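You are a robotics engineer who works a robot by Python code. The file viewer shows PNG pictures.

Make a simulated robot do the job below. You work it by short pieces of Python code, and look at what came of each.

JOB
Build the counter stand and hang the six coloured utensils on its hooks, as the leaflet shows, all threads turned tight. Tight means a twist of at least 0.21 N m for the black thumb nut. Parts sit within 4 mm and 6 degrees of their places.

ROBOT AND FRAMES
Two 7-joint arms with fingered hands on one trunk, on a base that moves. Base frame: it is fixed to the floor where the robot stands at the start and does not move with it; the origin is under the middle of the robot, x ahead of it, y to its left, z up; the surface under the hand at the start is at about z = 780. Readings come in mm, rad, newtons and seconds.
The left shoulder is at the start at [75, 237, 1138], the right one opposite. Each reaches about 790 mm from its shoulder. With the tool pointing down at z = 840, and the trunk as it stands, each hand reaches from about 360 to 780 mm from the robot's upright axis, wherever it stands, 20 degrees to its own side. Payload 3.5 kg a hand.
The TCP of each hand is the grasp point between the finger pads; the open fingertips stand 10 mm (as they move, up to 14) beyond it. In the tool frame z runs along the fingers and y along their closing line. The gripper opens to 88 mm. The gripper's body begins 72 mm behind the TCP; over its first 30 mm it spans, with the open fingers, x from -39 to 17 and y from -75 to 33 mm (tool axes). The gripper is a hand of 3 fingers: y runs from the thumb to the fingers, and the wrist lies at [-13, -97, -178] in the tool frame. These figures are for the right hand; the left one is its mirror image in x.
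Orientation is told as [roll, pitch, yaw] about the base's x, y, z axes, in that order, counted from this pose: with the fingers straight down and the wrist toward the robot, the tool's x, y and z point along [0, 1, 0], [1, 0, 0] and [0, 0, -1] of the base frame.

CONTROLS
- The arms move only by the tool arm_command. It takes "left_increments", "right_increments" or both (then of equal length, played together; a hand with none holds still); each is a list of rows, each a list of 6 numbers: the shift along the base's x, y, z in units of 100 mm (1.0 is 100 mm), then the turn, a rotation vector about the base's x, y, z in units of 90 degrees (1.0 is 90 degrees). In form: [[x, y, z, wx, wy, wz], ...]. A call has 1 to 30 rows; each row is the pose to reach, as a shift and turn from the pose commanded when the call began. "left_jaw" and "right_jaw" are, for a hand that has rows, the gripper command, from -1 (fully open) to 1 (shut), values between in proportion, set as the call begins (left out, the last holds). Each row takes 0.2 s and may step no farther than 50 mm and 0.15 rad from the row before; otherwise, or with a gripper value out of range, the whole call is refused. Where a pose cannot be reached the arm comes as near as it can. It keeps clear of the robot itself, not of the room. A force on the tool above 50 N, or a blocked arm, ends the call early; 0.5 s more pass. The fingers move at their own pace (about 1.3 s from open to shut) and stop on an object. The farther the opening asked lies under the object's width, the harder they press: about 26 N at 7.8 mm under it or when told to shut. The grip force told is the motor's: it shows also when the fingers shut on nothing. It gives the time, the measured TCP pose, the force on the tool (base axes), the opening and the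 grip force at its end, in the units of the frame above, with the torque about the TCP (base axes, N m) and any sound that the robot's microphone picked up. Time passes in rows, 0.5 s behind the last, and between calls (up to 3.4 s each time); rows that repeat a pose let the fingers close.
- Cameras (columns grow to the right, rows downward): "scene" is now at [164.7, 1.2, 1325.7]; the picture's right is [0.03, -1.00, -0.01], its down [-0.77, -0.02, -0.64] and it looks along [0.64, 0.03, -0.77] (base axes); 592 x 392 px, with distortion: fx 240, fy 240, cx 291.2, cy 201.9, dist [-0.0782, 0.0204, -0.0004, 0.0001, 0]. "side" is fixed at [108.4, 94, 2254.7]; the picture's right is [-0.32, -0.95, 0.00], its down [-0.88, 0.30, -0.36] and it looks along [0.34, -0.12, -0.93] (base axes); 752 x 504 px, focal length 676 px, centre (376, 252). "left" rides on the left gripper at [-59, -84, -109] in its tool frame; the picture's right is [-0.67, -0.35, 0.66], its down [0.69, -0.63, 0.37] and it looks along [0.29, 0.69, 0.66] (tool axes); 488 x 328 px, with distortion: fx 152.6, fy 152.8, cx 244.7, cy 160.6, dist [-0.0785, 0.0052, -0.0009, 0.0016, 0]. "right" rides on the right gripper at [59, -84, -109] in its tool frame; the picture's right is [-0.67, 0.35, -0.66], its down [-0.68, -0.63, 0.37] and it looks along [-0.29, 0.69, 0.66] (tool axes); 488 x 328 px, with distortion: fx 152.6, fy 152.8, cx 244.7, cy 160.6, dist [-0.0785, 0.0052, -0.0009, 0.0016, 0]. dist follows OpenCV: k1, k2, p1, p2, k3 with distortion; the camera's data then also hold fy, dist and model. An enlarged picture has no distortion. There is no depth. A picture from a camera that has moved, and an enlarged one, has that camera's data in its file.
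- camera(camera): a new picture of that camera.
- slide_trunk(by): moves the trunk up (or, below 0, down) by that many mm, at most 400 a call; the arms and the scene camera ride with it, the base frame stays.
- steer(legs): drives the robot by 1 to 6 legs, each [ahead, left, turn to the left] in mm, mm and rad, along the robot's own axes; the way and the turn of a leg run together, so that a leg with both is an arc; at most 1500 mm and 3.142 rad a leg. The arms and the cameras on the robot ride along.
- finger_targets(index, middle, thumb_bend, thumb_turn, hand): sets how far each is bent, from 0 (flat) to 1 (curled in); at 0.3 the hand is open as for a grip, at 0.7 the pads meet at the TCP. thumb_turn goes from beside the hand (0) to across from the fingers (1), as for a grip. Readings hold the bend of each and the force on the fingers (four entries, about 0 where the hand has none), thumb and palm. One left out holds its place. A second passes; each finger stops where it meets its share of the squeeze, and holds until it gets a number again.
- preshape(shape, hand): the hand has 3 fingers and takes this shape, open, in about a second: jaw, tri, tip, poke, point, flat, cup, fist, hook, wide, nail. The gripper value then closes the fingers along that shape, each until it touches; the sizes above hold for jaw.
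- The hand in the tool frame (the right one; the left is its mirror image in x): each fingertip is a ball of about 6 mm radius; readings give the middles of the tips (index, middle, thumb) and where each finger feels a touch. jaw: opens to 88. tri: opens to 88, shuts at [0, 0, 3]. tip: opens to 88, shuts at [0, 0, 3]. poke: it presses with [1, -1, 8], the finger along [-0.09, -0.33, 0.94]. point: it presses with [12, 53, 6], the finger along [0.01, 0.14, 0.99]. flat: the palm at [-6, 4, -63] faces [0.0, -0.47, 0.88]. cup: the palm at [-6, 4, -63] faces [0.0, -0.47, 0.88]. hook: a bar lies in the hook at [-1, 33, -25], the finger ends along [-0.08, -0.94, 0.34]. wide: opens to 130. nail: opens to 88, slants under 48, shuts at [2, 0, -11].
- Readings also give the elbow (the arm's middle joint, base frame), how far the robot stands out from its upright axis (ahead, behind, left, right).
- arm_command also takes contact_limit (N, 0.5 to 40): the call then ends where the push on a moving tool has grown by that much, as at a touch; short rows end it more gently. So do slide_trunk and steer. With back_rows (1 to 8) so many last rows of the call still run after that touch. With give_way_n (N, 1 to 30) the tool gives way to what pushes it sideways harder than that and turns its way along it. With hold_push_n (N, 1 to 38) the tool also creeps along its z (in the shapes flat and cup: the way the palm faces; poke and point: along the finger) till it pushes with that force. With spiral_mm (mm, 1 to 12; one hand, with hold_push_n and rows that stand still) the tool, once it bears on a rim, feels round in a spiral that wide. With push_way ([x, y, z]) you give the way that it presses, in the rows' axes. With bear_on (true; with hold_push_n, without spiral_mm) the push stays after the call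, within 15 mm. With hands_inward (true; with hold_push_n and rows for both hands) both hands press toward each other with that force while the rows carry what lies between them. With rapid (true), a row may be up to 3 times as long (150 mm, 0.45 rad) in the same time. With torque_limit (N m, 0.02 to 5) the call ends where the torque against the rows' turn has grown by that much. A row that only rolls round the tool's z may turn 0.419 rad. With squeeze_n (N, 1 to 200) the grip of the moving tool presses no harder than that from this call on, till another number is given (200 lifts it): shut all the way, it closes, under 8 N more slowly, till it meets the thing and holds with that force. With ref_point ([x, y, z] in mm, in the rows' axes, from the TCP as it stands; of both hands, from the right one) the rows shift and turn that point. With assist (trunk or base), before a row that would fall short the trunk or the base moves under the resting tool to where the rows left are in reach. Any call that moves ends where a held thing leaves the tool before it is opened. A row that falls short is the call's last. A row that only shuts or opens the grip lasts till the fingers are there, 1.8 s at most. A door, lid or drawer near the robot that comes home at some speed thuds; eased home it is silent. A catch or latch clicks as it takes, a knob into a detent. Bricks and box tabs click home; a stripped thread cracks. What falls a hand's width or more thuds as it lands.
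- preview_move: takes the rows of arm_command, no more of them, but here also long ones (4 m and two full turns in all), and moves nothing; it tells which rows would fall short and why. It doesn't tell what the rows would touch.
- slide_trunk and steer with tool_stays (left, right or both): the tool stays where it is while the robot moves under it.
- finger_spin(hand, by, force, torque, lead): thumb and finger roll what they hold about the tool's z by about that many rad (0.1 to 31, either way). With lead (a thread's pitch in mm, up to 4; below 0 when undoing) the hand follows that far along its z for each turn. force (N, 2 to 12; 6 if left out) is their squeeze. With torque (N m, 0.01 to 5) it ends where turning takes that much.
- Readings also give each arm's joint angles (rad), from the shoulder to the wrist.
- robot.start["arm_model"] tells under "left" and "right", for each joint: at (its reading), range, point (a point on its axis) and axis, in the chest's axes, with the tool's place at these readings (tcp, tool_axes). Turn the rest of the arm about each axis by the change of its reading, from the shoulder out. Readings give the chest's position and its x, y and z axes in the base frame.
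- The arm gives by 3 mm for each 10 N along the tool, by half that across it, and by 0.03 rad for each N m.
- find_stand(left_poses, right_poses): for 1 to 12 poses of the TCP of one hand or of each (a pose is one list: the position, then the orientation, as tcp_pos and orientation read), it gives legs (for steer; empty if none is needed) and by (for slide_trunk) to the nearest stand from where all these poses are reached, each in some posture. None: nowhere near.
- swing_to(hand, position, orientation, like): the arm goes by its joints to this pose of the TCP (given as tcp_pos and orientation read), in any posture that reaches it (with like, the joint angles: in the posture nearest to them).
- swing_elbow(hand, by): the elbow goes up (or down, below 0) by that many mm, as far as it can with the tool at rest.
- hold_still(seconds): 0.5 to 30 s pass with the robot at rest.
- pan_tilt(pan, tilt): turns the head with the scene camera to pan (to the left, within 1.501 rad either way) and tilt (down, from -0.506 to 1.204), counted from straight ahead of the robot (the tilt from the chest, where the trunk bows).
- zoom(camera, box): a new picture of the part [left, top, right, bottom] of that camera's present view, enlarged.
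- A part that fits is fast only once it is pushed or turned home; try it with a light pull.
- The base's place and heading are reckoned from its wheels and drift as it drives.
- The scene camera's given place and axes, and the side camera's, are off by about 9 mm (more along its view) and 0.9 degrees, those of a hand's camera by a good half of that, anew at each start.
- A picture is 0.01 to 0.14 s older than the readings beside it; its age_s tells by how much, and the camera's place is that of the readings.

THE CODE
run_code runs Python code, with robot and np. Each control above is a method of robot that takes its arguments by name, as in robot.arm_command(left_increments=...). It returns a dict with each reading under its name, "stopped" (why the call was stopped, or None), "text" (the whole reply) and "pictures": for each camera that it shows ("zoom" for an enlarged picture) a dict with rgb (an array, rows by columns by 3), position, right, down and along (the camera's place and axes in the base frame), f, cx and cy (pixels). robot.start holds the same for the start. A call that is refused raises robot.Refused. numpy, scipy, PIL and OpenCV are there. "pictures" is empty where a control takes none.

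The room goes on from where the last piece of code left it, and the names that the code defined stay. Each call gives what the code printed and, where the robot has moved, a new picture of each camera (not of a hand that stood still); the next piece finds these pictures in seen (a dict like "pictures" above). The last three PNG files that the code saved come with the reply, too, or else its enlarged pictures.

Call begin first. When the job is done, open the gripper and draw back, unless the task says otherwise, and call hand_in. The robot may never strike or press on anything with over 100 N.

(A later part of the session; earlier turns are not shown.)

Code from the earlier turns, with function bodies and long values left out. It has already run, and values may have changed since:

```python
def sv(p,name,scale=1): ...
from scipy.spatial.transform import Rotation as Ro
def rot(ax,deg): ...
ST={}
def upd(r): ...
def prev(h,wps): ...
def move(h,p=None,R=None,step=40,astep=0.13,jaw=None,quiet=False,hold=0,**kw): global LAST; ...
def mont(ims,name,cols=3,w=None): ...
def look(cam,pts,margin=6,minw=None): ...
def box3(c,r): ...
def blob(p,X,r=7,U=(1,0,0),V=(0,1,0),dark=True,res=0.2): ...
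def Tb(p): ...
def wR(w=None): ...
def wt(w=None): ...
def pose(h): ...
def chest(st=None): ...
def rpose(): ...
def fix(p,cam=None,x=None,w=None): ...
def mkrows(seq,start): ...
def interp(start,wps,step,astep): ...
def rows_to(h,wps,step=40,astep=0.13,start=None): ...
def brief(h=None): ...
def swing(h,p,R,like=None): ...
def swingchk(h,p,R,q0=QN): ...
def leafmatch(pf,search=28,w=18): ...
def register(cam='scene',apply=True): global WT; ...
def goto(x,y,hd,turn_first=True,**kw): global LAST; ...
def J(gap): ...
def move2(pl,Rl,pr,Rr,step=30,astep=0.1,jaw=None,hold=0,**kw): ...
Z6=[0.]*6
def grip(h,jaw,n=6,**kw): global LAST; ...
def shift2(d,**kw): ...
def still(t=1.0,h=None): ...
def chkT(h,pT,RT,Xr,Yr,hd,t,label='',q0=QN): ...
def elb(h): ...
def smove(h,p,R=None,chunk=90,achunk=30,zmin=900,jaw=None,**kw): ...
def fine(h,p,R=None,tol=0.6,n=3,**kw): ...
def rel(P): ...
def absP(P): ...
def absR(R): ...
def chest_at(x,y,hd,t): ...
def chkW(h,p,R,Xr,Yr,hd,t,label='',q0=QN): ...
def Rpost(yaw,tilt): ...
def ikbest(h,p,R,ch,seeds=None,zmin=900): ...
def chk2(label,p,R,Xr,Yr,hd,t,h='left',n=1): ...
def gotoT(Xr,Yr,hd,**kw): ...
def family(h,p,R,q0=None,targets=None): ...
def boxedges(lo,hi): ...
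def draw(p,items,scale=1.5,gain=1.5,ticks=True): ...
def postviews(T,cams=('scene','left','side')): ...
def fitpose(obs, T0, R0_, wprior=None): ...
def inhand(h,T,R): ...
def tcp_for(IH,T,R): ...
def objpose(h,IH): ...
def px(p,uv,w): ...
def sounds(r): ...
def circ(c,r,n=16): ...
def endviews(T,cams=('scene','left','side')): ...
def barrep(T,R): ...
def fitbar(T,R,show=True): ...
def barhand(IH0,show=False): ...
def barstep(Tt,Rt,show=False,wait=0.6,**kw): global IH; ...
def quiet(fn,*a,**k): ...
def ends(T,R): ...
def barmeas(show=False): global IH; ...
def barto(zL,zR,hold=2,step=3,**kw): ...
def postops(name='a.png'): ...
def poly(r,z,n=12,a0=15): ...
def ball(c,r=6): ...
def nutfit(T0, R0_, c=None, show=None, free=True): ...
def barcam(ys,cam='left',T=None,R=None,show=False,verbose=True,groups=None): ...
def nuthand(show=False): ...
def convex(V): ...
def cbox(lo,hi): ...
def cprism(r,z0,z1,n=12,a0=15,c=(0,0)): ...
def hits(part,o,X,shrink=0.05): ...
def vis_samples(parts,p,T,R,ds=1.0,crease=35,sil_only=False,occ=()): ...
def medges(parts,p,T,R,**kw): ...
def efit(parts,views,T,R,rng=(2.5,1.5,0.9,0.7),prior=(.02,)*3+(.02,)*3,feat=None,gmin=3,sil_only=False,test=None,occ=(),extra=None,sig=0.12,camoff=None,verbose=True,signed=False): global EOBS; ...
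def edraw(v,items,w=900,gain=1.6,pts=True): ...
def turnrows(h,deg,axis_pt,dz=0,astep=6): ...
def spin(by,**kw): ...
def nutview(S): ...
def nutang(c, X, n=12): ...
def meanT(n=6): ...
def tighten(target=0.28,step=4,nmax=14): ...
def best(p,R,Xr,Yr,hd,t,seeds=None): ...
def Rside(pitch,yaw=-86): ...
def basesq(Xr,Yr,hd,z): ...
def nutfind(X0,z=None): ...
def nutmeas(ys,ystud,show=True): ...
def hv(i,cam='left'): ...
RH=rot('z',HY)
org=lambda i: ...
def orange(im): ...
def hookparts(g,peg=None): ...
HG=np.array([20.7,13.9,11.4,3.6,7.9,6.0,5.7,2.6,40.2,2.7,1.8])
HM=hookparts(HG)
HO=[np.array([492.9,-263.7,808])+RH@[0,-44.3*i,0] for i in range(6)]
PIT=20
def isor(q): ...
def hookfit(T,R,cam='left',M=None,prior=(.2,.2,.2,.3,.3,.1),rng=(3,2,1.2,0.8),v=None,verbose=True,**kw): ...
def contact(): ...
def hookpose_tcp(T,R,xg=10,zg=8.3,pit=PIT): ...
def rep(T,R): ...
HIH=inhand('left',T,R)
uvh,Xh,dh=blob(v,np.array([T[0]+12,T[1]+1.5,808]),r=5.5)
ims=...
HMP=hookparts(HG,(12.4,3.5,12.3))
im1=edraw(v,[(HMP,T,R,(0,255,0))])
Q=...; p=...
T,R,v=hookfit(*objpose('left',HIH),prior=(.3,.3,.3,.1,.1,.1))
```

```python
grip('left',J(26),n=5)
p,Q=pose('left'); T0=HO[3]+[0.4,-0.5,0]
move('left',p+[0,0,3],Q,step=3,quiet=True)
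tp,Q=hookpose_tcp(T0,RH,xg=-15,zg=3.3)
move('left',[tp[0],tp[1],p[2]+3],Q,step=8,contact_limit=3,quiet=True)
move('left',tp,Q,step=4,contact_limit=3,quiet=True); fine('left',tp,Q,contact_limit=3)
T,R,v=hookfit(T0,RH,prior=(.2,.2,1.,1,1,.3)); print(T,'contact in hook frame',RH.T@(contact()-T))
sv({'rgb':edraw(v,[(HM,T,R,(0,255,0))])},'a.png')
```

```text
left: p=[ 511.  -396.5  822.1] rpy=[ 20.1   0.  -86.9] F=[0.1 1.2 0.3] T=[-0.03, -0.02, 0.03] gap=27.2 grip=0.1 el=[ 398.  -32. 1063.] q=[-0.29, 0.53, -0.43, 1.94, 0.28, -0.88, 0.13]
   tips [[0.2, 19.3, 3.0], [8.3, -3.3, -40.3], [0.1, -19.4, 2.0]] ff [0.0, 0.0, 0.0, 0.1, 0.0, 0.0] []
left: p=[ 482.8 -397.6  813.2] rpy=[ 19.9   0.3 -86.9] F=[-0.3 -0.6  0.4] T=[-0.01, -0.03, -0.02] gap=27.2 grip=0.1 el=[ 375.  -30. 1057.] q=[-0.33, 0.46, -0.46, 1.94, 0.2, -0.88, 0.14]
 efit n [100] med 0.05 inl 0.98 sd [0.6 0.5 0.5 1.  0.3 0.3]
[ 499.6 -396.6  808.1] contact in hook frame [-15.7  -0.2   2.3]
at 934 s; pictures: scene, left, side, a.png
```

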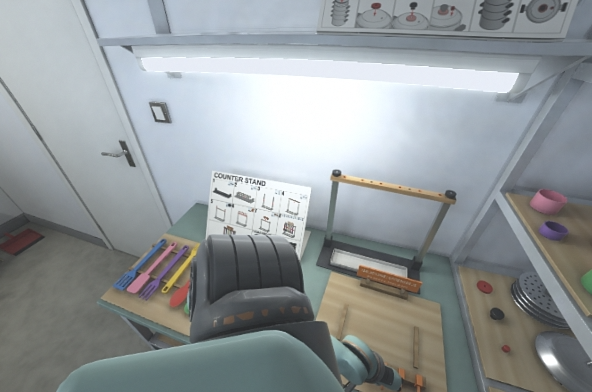

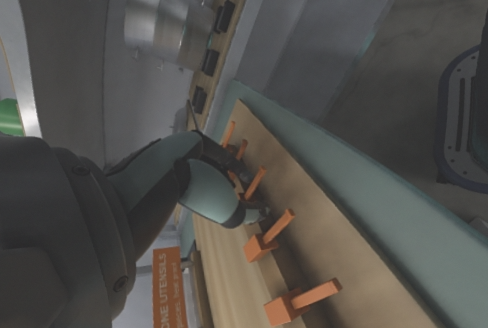

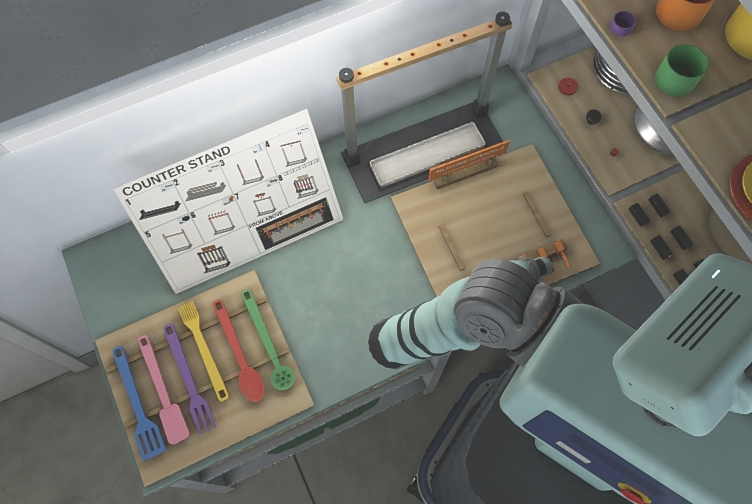

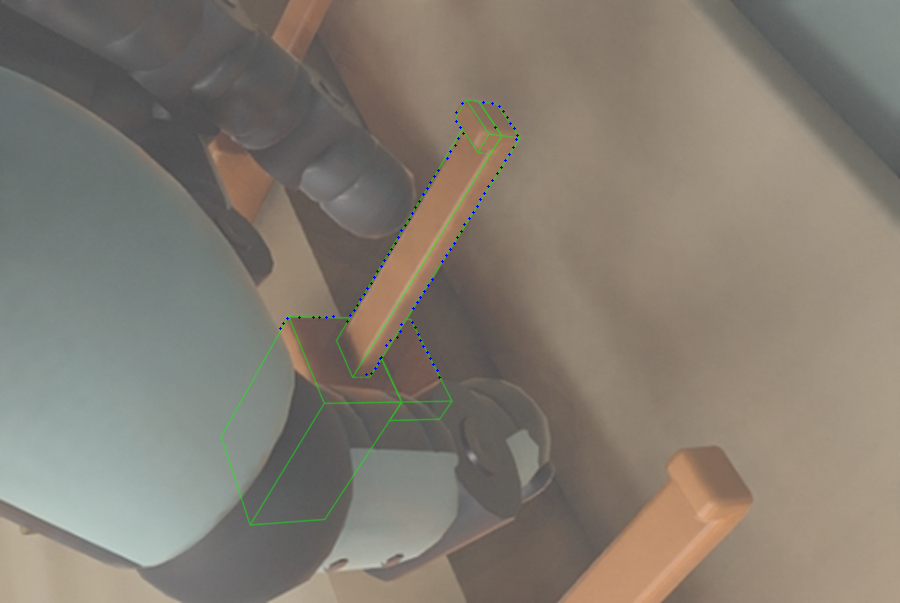

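```python
p,Q=pose('left')
move('left',p+[0,0,32],Q,step=8,quiet=True)
r=upd(robot.preshape(shape='nail',hand='left')); print(ST['left_fingertips'],ST['left_finger_gap'])
tp,Q=hookpose_tcp(T0,RH,xg=11,zg=3.3)
move('left',tp+[0,0,30],Q,step=8,quiet=True)
ims=[]
for gp_ in (26,14,0):
    grip('left',J(gp_),n=7,squeeze_n=6); p,Q=pose('left')
    ims.append(draw(look('left',box3(p,22)),[],scale=900/488,gain=1.8))
mont(ims,'a.png',2)
```

```text
[[0.6, 47.8, 2.6], [8.3, -3.3, -40.3], [0.4, -48.7, 0.6]] 82.4
left: p=[ 511.1 -398.7  843.2] rpy=[ 20.2  -0.2 -87.4] F=[-0.1  0.1  0. ] T=[0.0, 0.03, -0.02] gap=27.1 grip=0.1 el=[ 399.  -23. 1063.] q=[-0.3, 0.54, -0.41, 2.01, 0.33, -0.95, 0.13]
   tips [[-1.2, 19.0, -11.0], [8.3, -3.3, -40.3], [-0.7, -20.1, -12.3]] ff [0.1, 0.0, 0.0, 0.0, 0.0, 0.0] []
left: p=[ 511.1 -398.7  843.2] rpy=[ 20.2  -0.2 -87.4] F=[-0.6 -0.1  0.1] T=[-0.04, 0.0, -0.02] gap=15.2 grip=0.0 el=[ 399.  -23. 1063.] q=[-0.3, 0.54, -0.41, 2.01, 0.33, -0.95, 0.13]
   tips [[-1.7, 13.3, -11.7], [8.5, -2.8, -38.8], [-2.4, -12.9, -12.3]] ff [0.0, 0.0, 0.0, 0.0, 0.0, 0.0] []
left: p=[ 511.1 -398.7  843.2] rpy=[ 20.2  -0.2 -87.4] F=[0.6 1.3 0.8] T=[0.02, 0.04, -0.01] gap=0.1 grip=6.2 el=[ 399.  -23. 1063.] q=[-0.3, 0.54, -0.41, 2.01, 0.33, -0.95, 0.13]
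   tips [[-3.3, 1.4, -10.8], [7.0, -3.5, -48.3], [-2.2, -6.5, -12.4]] ff [0.0, 0.0, 0.1, 0.1, 0.0, 0.0] []
at 945 s; pictures: scene, left, side, a.png
```

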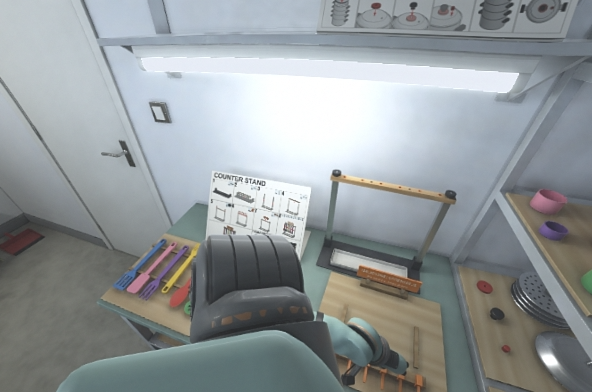

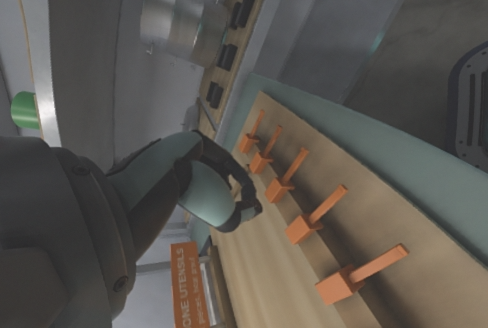

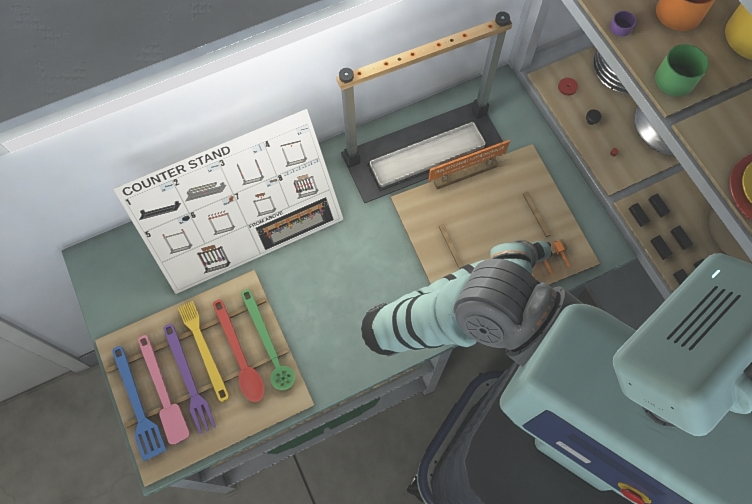

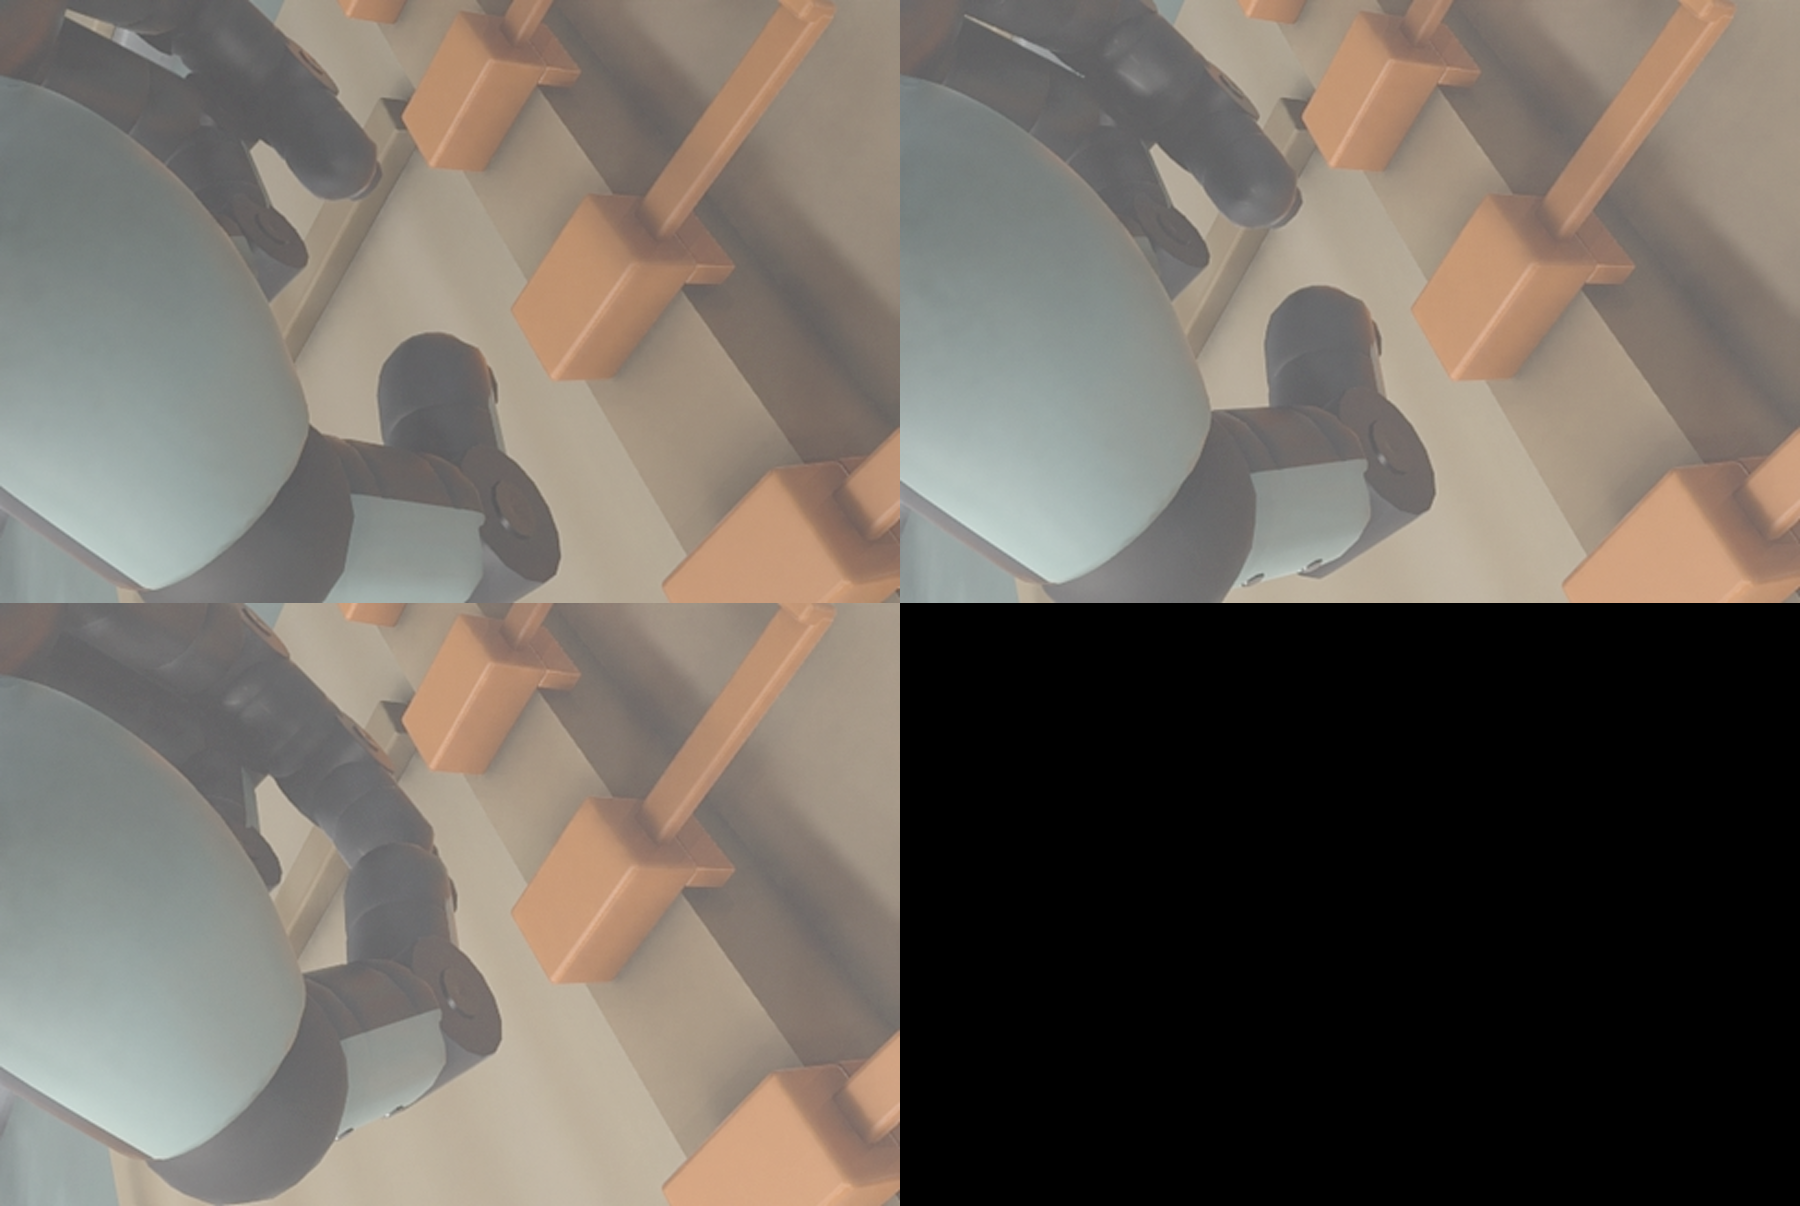

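```python
NT=np.array([-1.7,-0.3,-11.8])
def contact():
    p,R=pose('left'); return p+R@NT
def hookpose_tcp(T,R,xg=8,zg=6.5,pit=PIT):
    ya=np.degrees(np.arctan2(R[1,0],R[0,0])); Q=Rside(pit,ya-90); return T+R@[xg,0,zg]-Q@NT,Q
def hookapproach(i,xg=8,show=True):
    global HT
    tp,Q=hookpose_tcp(HO[i],RH,xg)
    r=smove('left',tp+[0,0,24],Q,jaw=J(25))
    if r['stopped']: return
    T,R,v=hookfit(HO[i],RH,prior=(.2,.2,1.5,1,1,.3)); print(T,np.degrees(Ro.from_matrix(R).as_rotvec()))
    T=(T+HO[i])/2 if np.linalg.norm(T-HO[i])<3 else T
    tp,Q=hookpose_tcp(np.r_[T[:2],808],RH,xg)
    move('left',tp+[0,0,4],Q,step=6,contact_limit=3,quiet=True)
    for k in range(3):
        T,R,v=hookfit(T,RH,prior=(.2,.2,1.5,1,1,.3),verbose=False); c=RH.T@(contact()-T); print('contact in hook frame',c)
        if ST['stopped'] or (abs(c[0]-xg)<1.3 and abs(c[1])<1.5): break
        p,_=pose('left'); move('left',p+RH@[0.7*(xg-c[0]),-0.7*c[1],0],Q,step=3,contact_limit=3,quiet=True)
    p,_=pose('left'); move('left',p+[0,0,-7],Q,step=1.5,contact_limit=2)
    T,R,v=hookfit(T,RH,prior=(.2,.2,1.5,1,1,.3)); print('contact in hook frame',RH.T@(contact()-T)); HT=T
    if show: sv({'rgb':edraw(v,[(HM,T,R,(0,255,0))])},'a.png')
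hookapproach(0)
```

```text
left: p=[ 505.3 -260.8  828.7] rpy=[ 20.2  -0.4 -86.9] F=[-0.6  0.6  0.4] T=[0.01, 0.01, -0.01] gap=23.7 grip=0.0 el=[ 378.   72. 1138.] q=[-0.67, 0.74, -0.31, 2.06, 0.22, -0.53, 0.07]
 efit n [159] med 0.06 inl 0.98 sd [0.2 0.2 0.2 0.6 0.3 0.3]
[ 494.1 -266.6  806.9] [-0.3 -0.9  3.3]
STOPPED stopped in row 4 (left hand): the force on the tool changed by as much as was asked; the commanded pose now lies on the row's line, as far along as the tool got
contact in hook frame [ 8.7 -2.1 16.6]
left: p=[ 506.8 -266.6  814. ] rpy=[ 20.1   0.  -87.3] F=[-0.9  1.7  1.6] T=[-0.06, -0.02, -0.01] gap=23.9 grip=0.0 el=[ 381.   65. 1130.] q=[-0.62, 0.73, -0.33, 2.0, 0.22, -0.52, 0.06]
STOPPED: stopped in row 3 (left hand): the force on the tool changed by as much as was asked; the commanded pose now lies on the row's line, as far along as the tool got
 efit n [150] med 0.05 inl 0.96 sd [0.2 0.2 0.2 0.5 0.3 0.3]
contact in hook frame [ 7.8 -0.8 16.7]
at 949 s; pictures: scene, left, side, a.png
```

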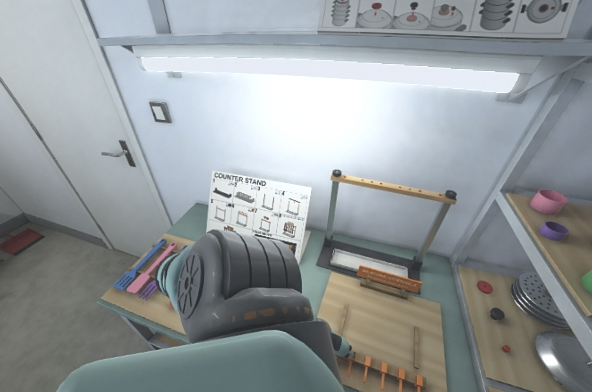

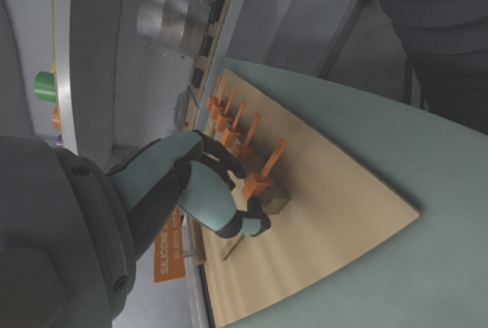

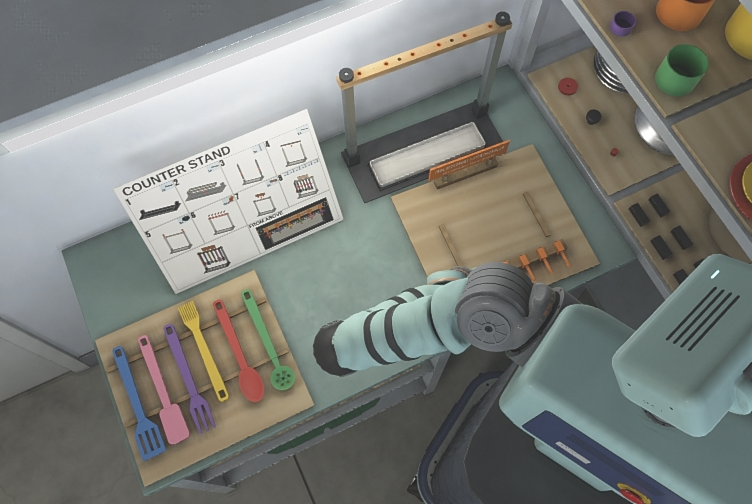

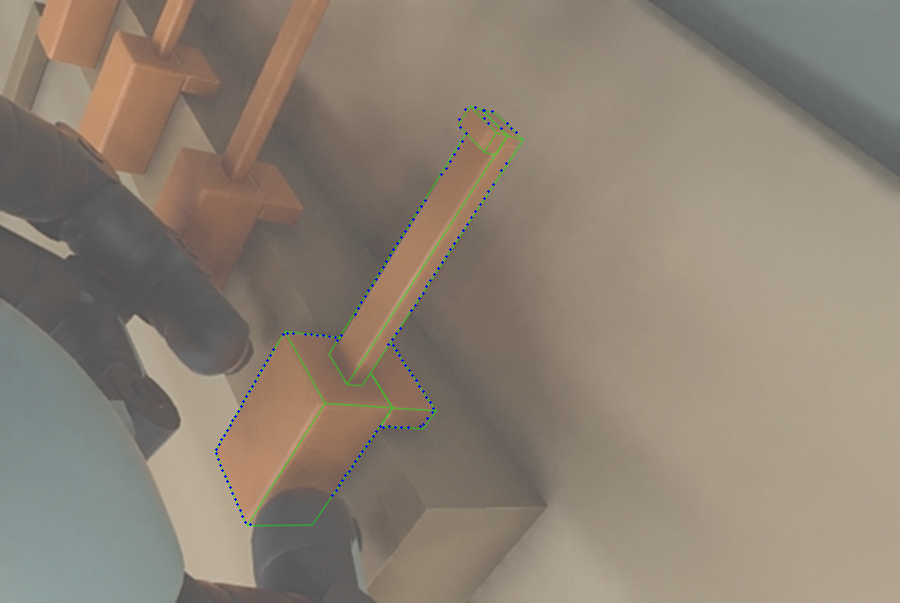

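```python
p,Q=pose('left'); move('left',p+[0,0,40],Q,step=8,quiet=True)
r=upd(robot.preshape(shape='tip',hand='left'))
NT=np.array([0,0,3.]); PIT=30
def hookpose_tcp(T,R,xg=8,zg=9.5,pit=None):
    ya=np.degrees(np.arctan2(R[1,0],R[0,0])); Q=Rside(pit or PIT,ya-90); return T+R@[xg,0,zg]-Q@NT,Q
def hookapproach(i,xg=8,show=True):
    global HT
    tp,Q=hookpose_tcp(HO[i],RH,xg)
    r=smove('left',tp+[0,0,22],Q,jaw=J(25))
    if r['stopped']: return
    T,R,v=hookfit(HO[i],RH,prior=(.2,.2,1.5,1,1,.3)); print(T,np.degrees(Ro.from_matrix(R).as_rotvec()))
    T=(T+HO[i])/2 if np.linalg.norm(T-HO[i])<4 else T
    tp,Q=hookpose_tcp(np.r_[T[:2],808],RH,xg)
    move('left',tp+[0,0,4],Q,step=6,contact_limit=3,quiet=True)
    for k in range(3):
        T,R,v=hookfit(T,RH,prior=(.2,.2,1.5,1,1,.3),verbose=False); c=RH.T@(contact()-T); print('contact in hook frame',c)
        if ST['stopped'] or (abs(c[0]-xg)<1.3 and abs(c[1])<1.5): break
        p,_=pose('left'); move('left',p+RH@[0.7*(xg-c[0]),-0.7*c[1],0],Q,step=3,contact_limit=3,quiet=True)
    p,_=pose('left'); move('left',p+[0,0,-7],Q,step=1.5,contact_limit=2,quiet=True); brief('left')
    T,R,v=hookfit(T,RH,prior=(.2,.2,1.5,1,1,.3)); print('contact in hook frame',RH.T@(contact()-T)); HT=T
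    if show: sv({'rgb':edraw(v,[(HM,T,R,(0,255,0))])},'a.png')
hookapproach(1,xg=7)
```

```text
left: p=[ 501.7 -306.   842.5] rpy=[ 29.9  -0.1 -87.3] F=[ 0.5 -0.5  0.2] T=[-0.01, 0.01, -0.01] gap=29.6 grip=5.0 el=[ 339.   41. 1099.] q=[-0.62, 0.54, -0.33, 2.1, -0.0, -0.69, 0.04]
 efit n [69] med 0.08 inl 0.81 sd [0.3 0.3 0.3 1.  0.6 0.6]
[ 497.4 -311.4  806.9] [-2.  -6.9  3.3]
contact in hook frame [ 5.3 -1.1 12.7]
contact in hook frame [ 6.3  1.1 14.6]
STOPPED stopped in row 4 (left hand): the force on the tool changed by as much as was asked; the commanded pose now lies on the row's line, as far along as the tool got
left: p=[ 502.1 -310.7  820.9] rpy=[ 30.4   0.1 -86.8] F=[-0.3 -0.3 -0.8] T=[0.02, 0.04, -0.01] gap=26.7 grip=0.0 el=[ 331.   33. 1089.] q=[-0.59, 0.49, -0.33, 2.02, -0.06, -0.64, 0.04]
STOPPED: stopped in row 4 (left hand): the force on the tool changed by as much as was asked; the commanded pose now lies on the row's line, as far along as the tool got
 efit n [149] med 0.04 inl 1.00 sd [0.3 0.2 0.2 0.4 0.2 0.3]
contact in hook frame [ 7.5 -0.1  9.5]
at 956 s; pictures: scene, left, side, a.png
```

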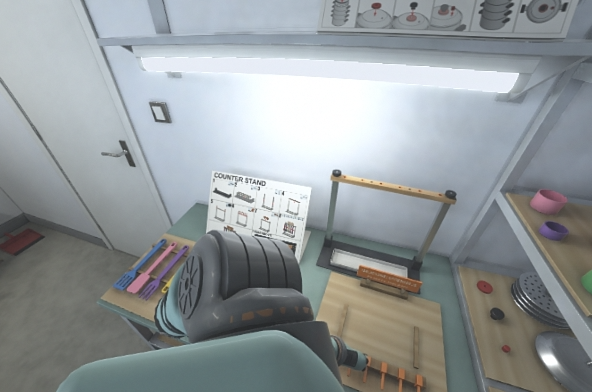

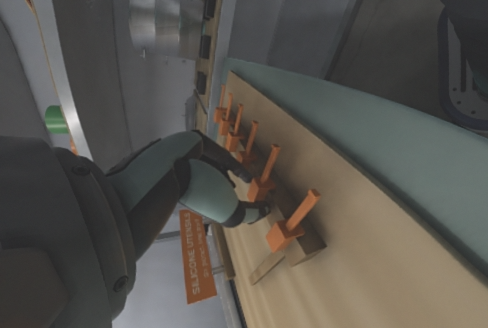

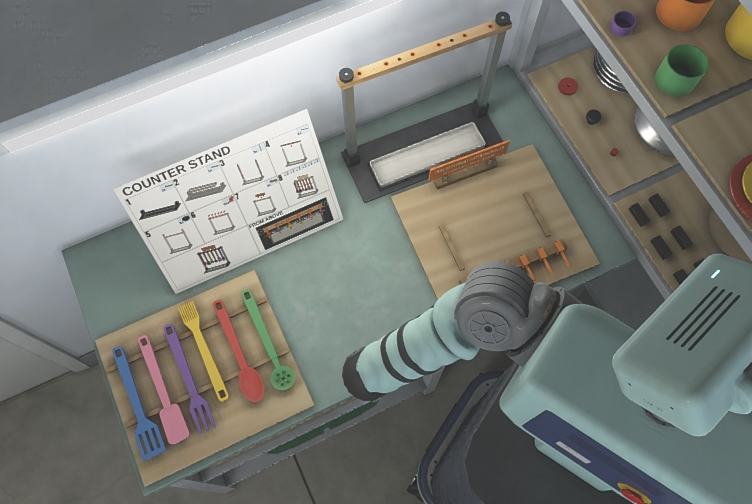

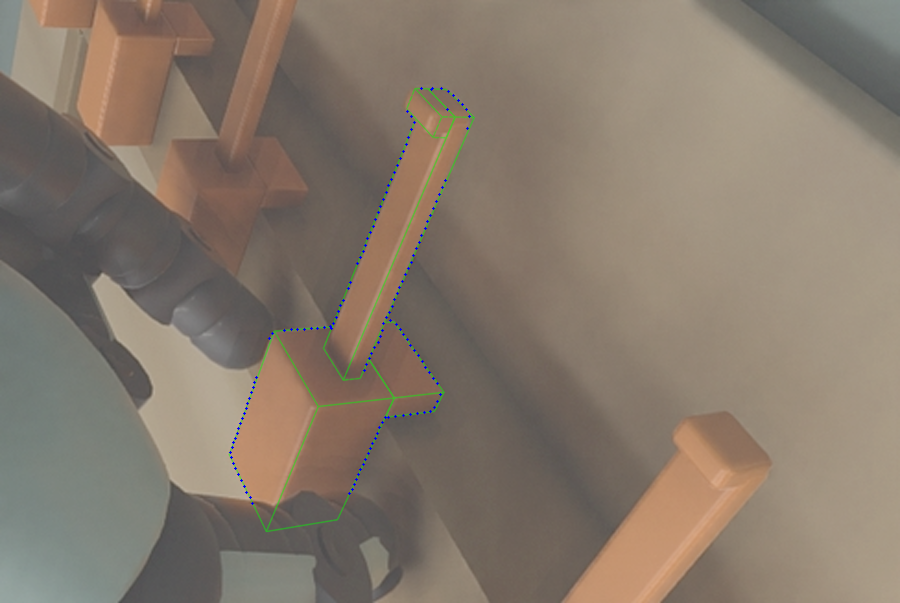

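```python
def hookgrab(push=6,sq=10):
    global HIH
    upd(robot.arm_command(left_increments=[Z6]*8,hold_push_n=push,push_way=[0,0,-1])); brief('left')
    grip('left',1,n=8,squeeze_n=sq)
    T,R,v=hookfit(HT,RH,prior=(.2,.2,.5,.3,.3,.3)); print(T,np.degrees(Ro.from_matrix(R).as_rotvec())); rep(T,R); HIH=inhand('left',T,R); im1=edraw(v,[(HM,T,R,(0,255,0))])
    p,Q=pose('left'); move('left',p+[0,0,8],Q,step=2,hold=2)
    T,R,v=hookfit(*objpose('left',HIH),prior=(.3,.3,.3,.1,.1,.1)); print(T,np.degrees(Ro.from_matrix(R).as_rotvec())); rep(T,R); HIH=inhand('left',T,R)
    mont([im1,edraw(v,[(HM,T,R,(0,255,0))])],'a.png',2)
hookgrab()
```

```text
left: p=[ 501.9 -310.6  820.5] rpy=[ 30.5  -0.1 -86.7] F=[-1.6 -1.   7.3] T=[-0.06, -0.01, -0.03] gap=17.4 grip=0.7 el=[ 331.   33. 1089.] q=[-0.59, 0.49, -0.33, 2.01, -0.06, -0.63, 0.04]
left: p=[ 502.2 -310.8  821.3] rpy=[ 30.5  -0.2 -86.7] F=[-0.7  1.2  6.6] T=[-0.07, -0.02, 0.02] gap=13.7 grip=9.8 el=[ 330.   29. 1089.] q=[-0.59, 0.49, -0.33, 2.01, -0.07, -0.63, 0.04]
   tips [[-1.2, 9.8, 2.8], [6.6, -2.6, -49.0], [0.7, -12.7, 1.0]] ff [12.5, 0.0, 0.0, 0.1, 7.8, 0.1] [('left_touch', [[-1.3, 7.9, 6.3], None, [1.2, -7.6, 3.2]])]
 efit n [131] med 0.09 inl 0.94 sd [0.3 0.3 0.2 0.5 0.3 0.3]
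[ 496.4 -310.9  809.6] [ 6.9 -0.2  6.2]
 tips in hook frame [[5.7, -9.3, 9.8], [7.6, 13.3, 9.5]] touch [[7.5, -7.9, 6.5], [8.9, 8.0, 8.5]] F [-0.7, 1.2, 6.6] grip 9.8
left: p=[ 506.  -310.4  826.4] rpy=[ 30.4   0.1 -86.8] F=[1.  0.6 0.4] T=[0.01, 0.02, 0.0] gap=15.0 grip=4.5 el=[ 333.   35. 1091.] q=[-0.59, 0.5, -0.33, 2.03, -0.04, -0.65, 0.04]
 efit n [119] med 0.08 inl 0.93 sd [0.5 0.4 0.4 0.6 0.4 0.5]
[ 497.8 -313.5  815.2] [6.5 3.4 5.1]
 tips in hook frame [[8.7, -7.0, 10.0], [9.4, 16.1, 9.5]] touch [[8.8, -3.8, 10.6], [10.7, 10.0, 8.4]] F [1.0, 0.6, 0.4] grip 4.5
at 961 s; pictures: scene, left, side, a.png
```

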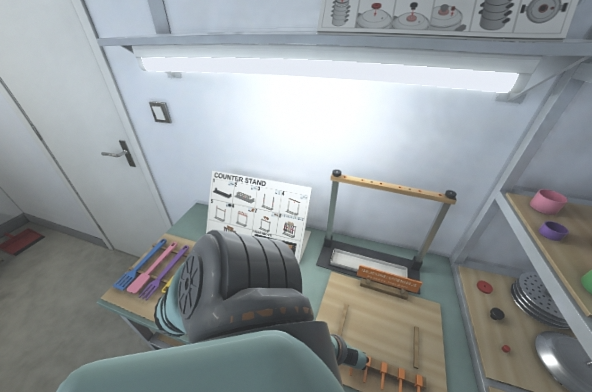

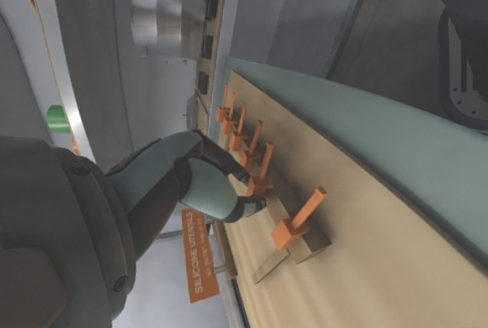

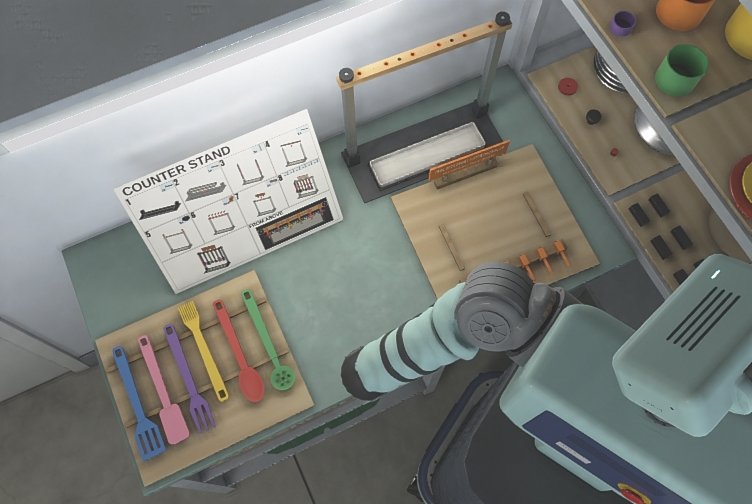

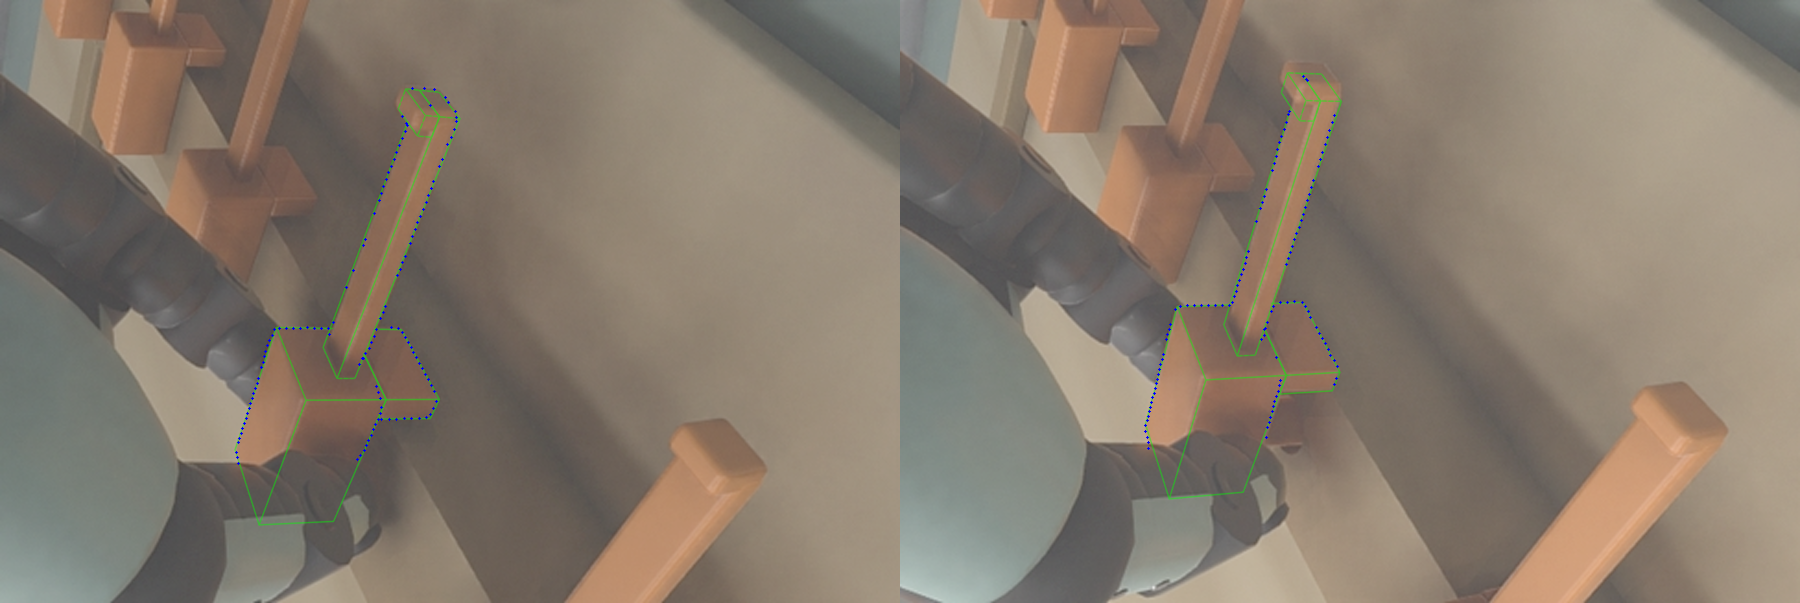

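```python
p,Q=pose('left')
move('left',p+[-2.5,0.5,-3.5],Q,step=1.5,contact_limit=3)
grip('left',J(27),n=6)
p,Q=pose('left'); move('left',p+[0,0,10],Q,step=3)
T,R,v=hookfit(HO[1],RH,prior=(.2,.2,.3,.3,.3,.3)); print(T,np.degrees(Ro.from_matrix(R).as_rotvec()))
sv({'rgb':edraw(v,[(HM,T,R,(0,255,0))])},'a.png')
```

```text
left: p=[ 501.4 -309.7  822.8] rpy=[ 30.5   0.  -86.8] F=[ 0.6  1.4 -0.2] T=[0.01, -0.04, 0.01] gap=15.0 grip=4.7 el=[ 329.   30. 1091.] q=[-0.6, 0.49, -0.34, 2.02, -0.06, -0.64, 0.04]
left: p=[ 501.2 -310.   822.9] rpy=[ 30.4   0.  -86.8] F=[ 0.  -0.5 -0.7] T=[-0.03, -0.02, -0.01] gap=29.4 grip=0.1 el=[ 329.   30. 1091.] q=[-0.6, 0.49, -0.34, 2.02, -0.06, -0.64, 0.04]
   tips [[0.1, 18.7, 2.9], [8.0, -3.6, -40.0], [0.4, -19.5, 1.7]] ff [0.0, 0.0, 0.0, 0.1, 0.0, 0.0] []
left: p=[ 500.4 -310.9  832.1] rpy=[ 30.4  -0.1 -86.8] F=[ 0.4 -0.3  0.1] T=[-0.01, 0.01, 0.03] gap=29.4 grip=0.1 el=[ 329.   37. 1095.] q=[-0.61, 0.5, -0.33, 2.06, -0.04, -0.67, 0.04]
 efit n [157] med 0.07 inl 0.96 sd [0.3 0.2 0.2 0.6 0.4 0.3]
[ 496.3 -312.3  806.5] [-0.7 -9.3  5.4]
at 966 s; pictures: scene, left, side, a.png
```

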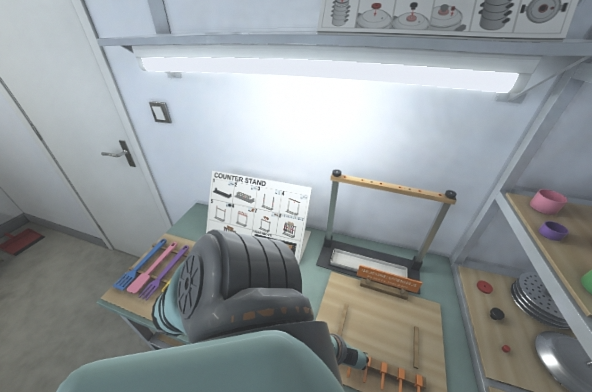

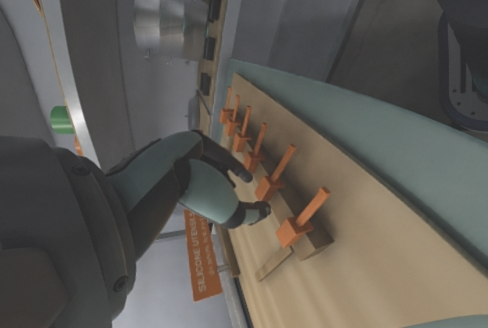

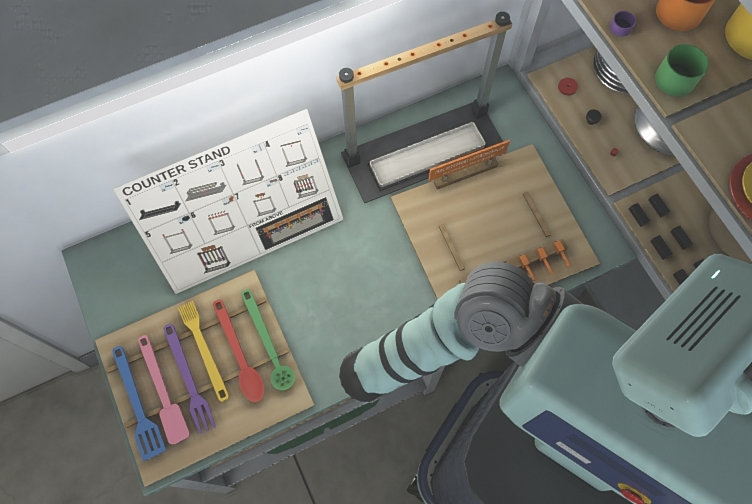

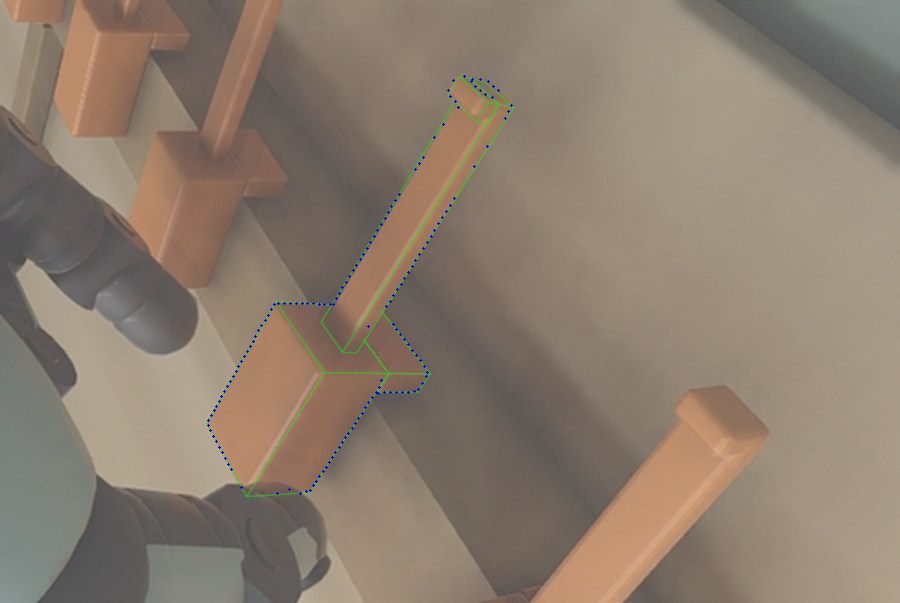

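```python
p,Q=pose('left'); move('left',p+[0,0,6],Q,step=4,quiet=True)
grip('left',J(3),n=5,squeeze_n=6)
def hookpress(T,R,x=13,F=3,pit=20):
    ya=np.degrees(np.arctan2(R[1,0],R[0,0])); Q=Rside(pit,ya-90); Rz=rot('z',ya)
    tp=T+Rz@[x,0,11.4+6]-Q@[0,0,6.5]
    move('left',tp+[0,0,9],Q,step=8,quiet=True); fine('left',tp+[0,0,8],Q)
    move('left',tp+[0,0,-4],Q,step=1.5,contact_limit=F); print('cap height over origin',(pose('left')[0]+Q@[0,0,6.5]-T)[2])
    p,_=pose('left'); move('left',p+[0,0,12],Q,step=4,quiet=True)
hookpress(np.r_[T[:2],808],RH)
grip('left',J(26),n=4)
T,R,v=hookfit(HO[1],RH,prior=(.2,.2,.3,.3,.3,.3)); print(T,np.degrees(Ro.from_matrix(R).as_rotvec()))
sv({'rgb':edraw(v,[(HM,T,R,(0,255,0))])},'a.png')
```

```text
left: p=[ 500.8 -309.6  838.4] rpy=[ 30.4   0.1 -86.8] F=[ 0.3  0.2 -0.4] T=[0.02, -0.01, -0.01] gap=3.1 grip=0.1 el=[ 333.   40. 1098.] q=[-0.61, 0.51, -0.33, 2.09, -0.02, -0.69, 0.04]
   tips [[-1.1, 6.7, 3.0], [8.1, -3.2, -39.7], [0.4, -8.3, 2.9]] ff [0.0, 0.0, 0.0, 0.0, 0.1, 0.0] []
left: p=[ 509.5 -310.4  840.1] rpy=[ 19.8   0.3 -87.1] F=[ 0.1 -0.6 -0.1] T=[0.01, 0.03, -0.01] gap=3.1 grip=0.1 el=[ 387.   42. 1112.] q=[-0.54, 0.69, -0.34, 2.09, 0.31, -0.74, 0.09]
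left: p=[ 506.6 -312.1  832.1] rpy=[ 19.9  -0.2 -87.2] F=[0.1 0.3 1.2] T=[0.02, 0.02, -0.01] gap=3.0 grip=0.1 el=[ 383.   41. 1109.] q=[-0.53, 0.67, -0.35, 2.06, 0.28, -0.7, 0.08]
STOPPED: stopped in row 8 (left hand): the force on the tool changed by as much as was asked; the commanded pose now lies on the row's line, as far along as the tool got
cap height over origin 17.991997964891652
left: p=[ 506.6 -311.2  842.9] rpy=[ 20.3   0.1 -87.3] F=[0.2 0.1 0.3] T=[0.03, 0.0, 0.0] gap=24.1 grip=0.0 el=[ 383.   45. 1110.] q=[-0.54, 0.68, -0.34, 2.1, 0.29, -0.75, 0.09]
   tips [[0.8, 19.1, 3.0], [8.1, -3.2, -39.7], [-0.4, -19.0, 2.9]] ff [0.1, 0.0, 0.1, 0.0, 0.0, 0.1] []
 efit n [153] med 0.06 inl 0.99 sd [0.2 0.2 0.3 0.6 0.4 0.3]
[ 495.7 -311.   806.9] [-0.1 -0.6  5.4]
at 977 s; pictures: scene, left, side, a.png
```

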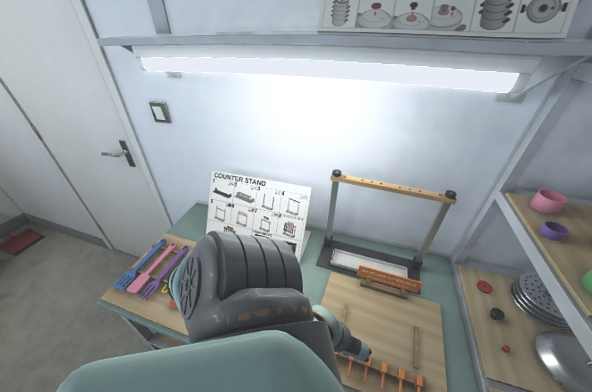

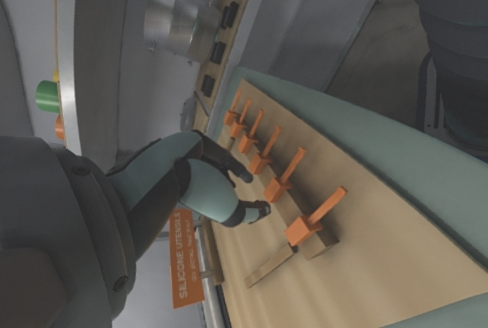

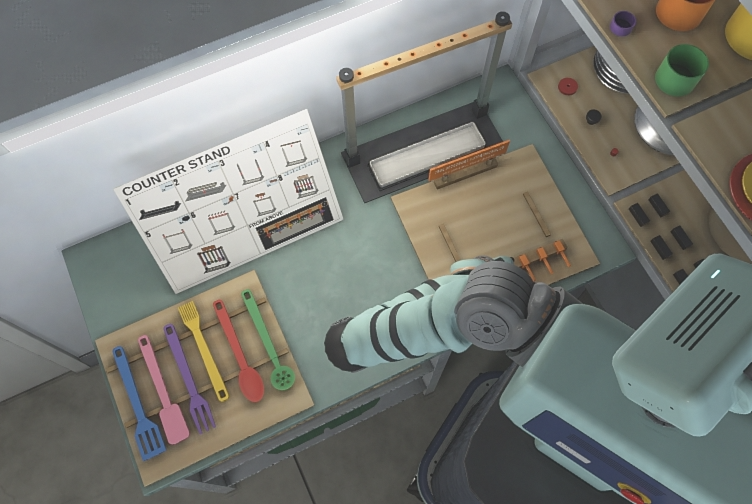

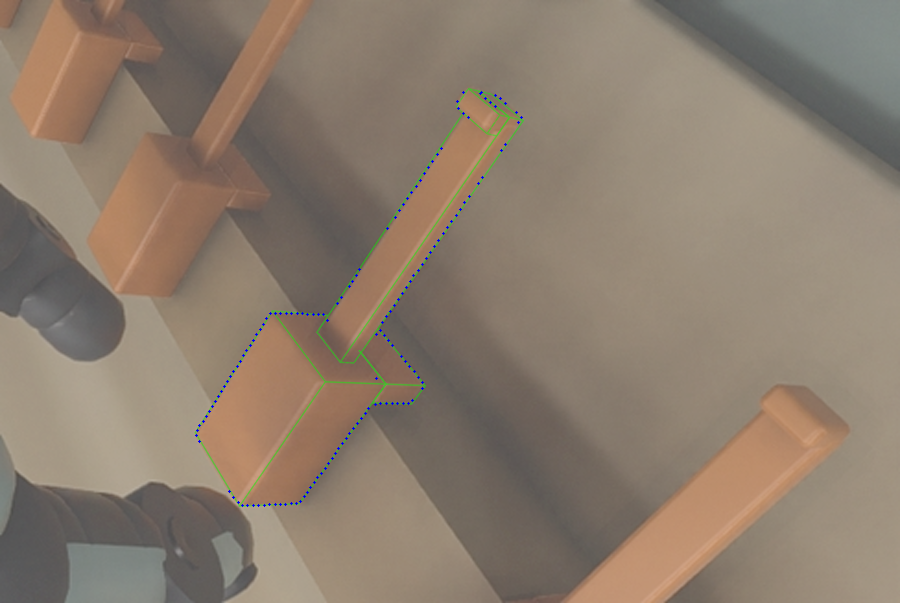

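```python
HT=np.r_[T[:2],807.6]; Rh=rot('z',5.4)
tp,Q=hookpose_tcp(HT,Rh,xg=-15.5,zg=3.6,pit=40)
print(prev('left',[(tp+[0,0,25],Q),(tp,Q)]))
smove('left',tp+[0,0,22],Q)
move('left',tp,Q,step=5,contact_limit=3,quiet=True); fine('left',tp,Q,contact_limit=3)
T,R,v=hookfit(HT,Rh,prior=(.3,.3,1.,1,1,.3)); print(T,'contact in hook frame',R.T@(contact()-T))
sv({'rgb':edraw(v,[(HMP,T,R,(0,255,0))])},'a.png')
```

```text
every row is in reach
left fingertips at the last pose, as now bent (base frame): [[477.0, -326.0, 811.0], [453.0, -306.0, 849.0], [473.0, -288.0, 811.0]]
left: p=[ 477.  -314.5  835.3] rpy=[ 39.8   0.1 -84.5] F=[-0.8  0.   0. ] T=[0.02, 0.0, 0.0] gap=24.1 grip=0.0 el=[ 257.   17. 1087.] q=[-0.7, 0.27, -0.34, 2.05, -0.44, -0.6, 0.04]
left: p=[ 477.8 -312.1  813.9] rpy=[ 39.9  -0.1 -84.5] F=[-0.1 -0.2 -0.6] T=[-0.01, 0.0, -0.05] gap=24.1 grip=0.1 el=[ 252.    9. 1081.] q=[-0.69, 0.24, -0.32, 1.95, -0.52, -0.51, 0.05]
 efit n [100] med 0.05 inl 0.93 sd [0.8 0.5 0.3 0.5 0.2 0.3]
[ 498.3 -311.8  808.3] contact in hook frame [-18.5   1.7   3.7]
at 981 s; pictures: scene, left, side, a.png
```

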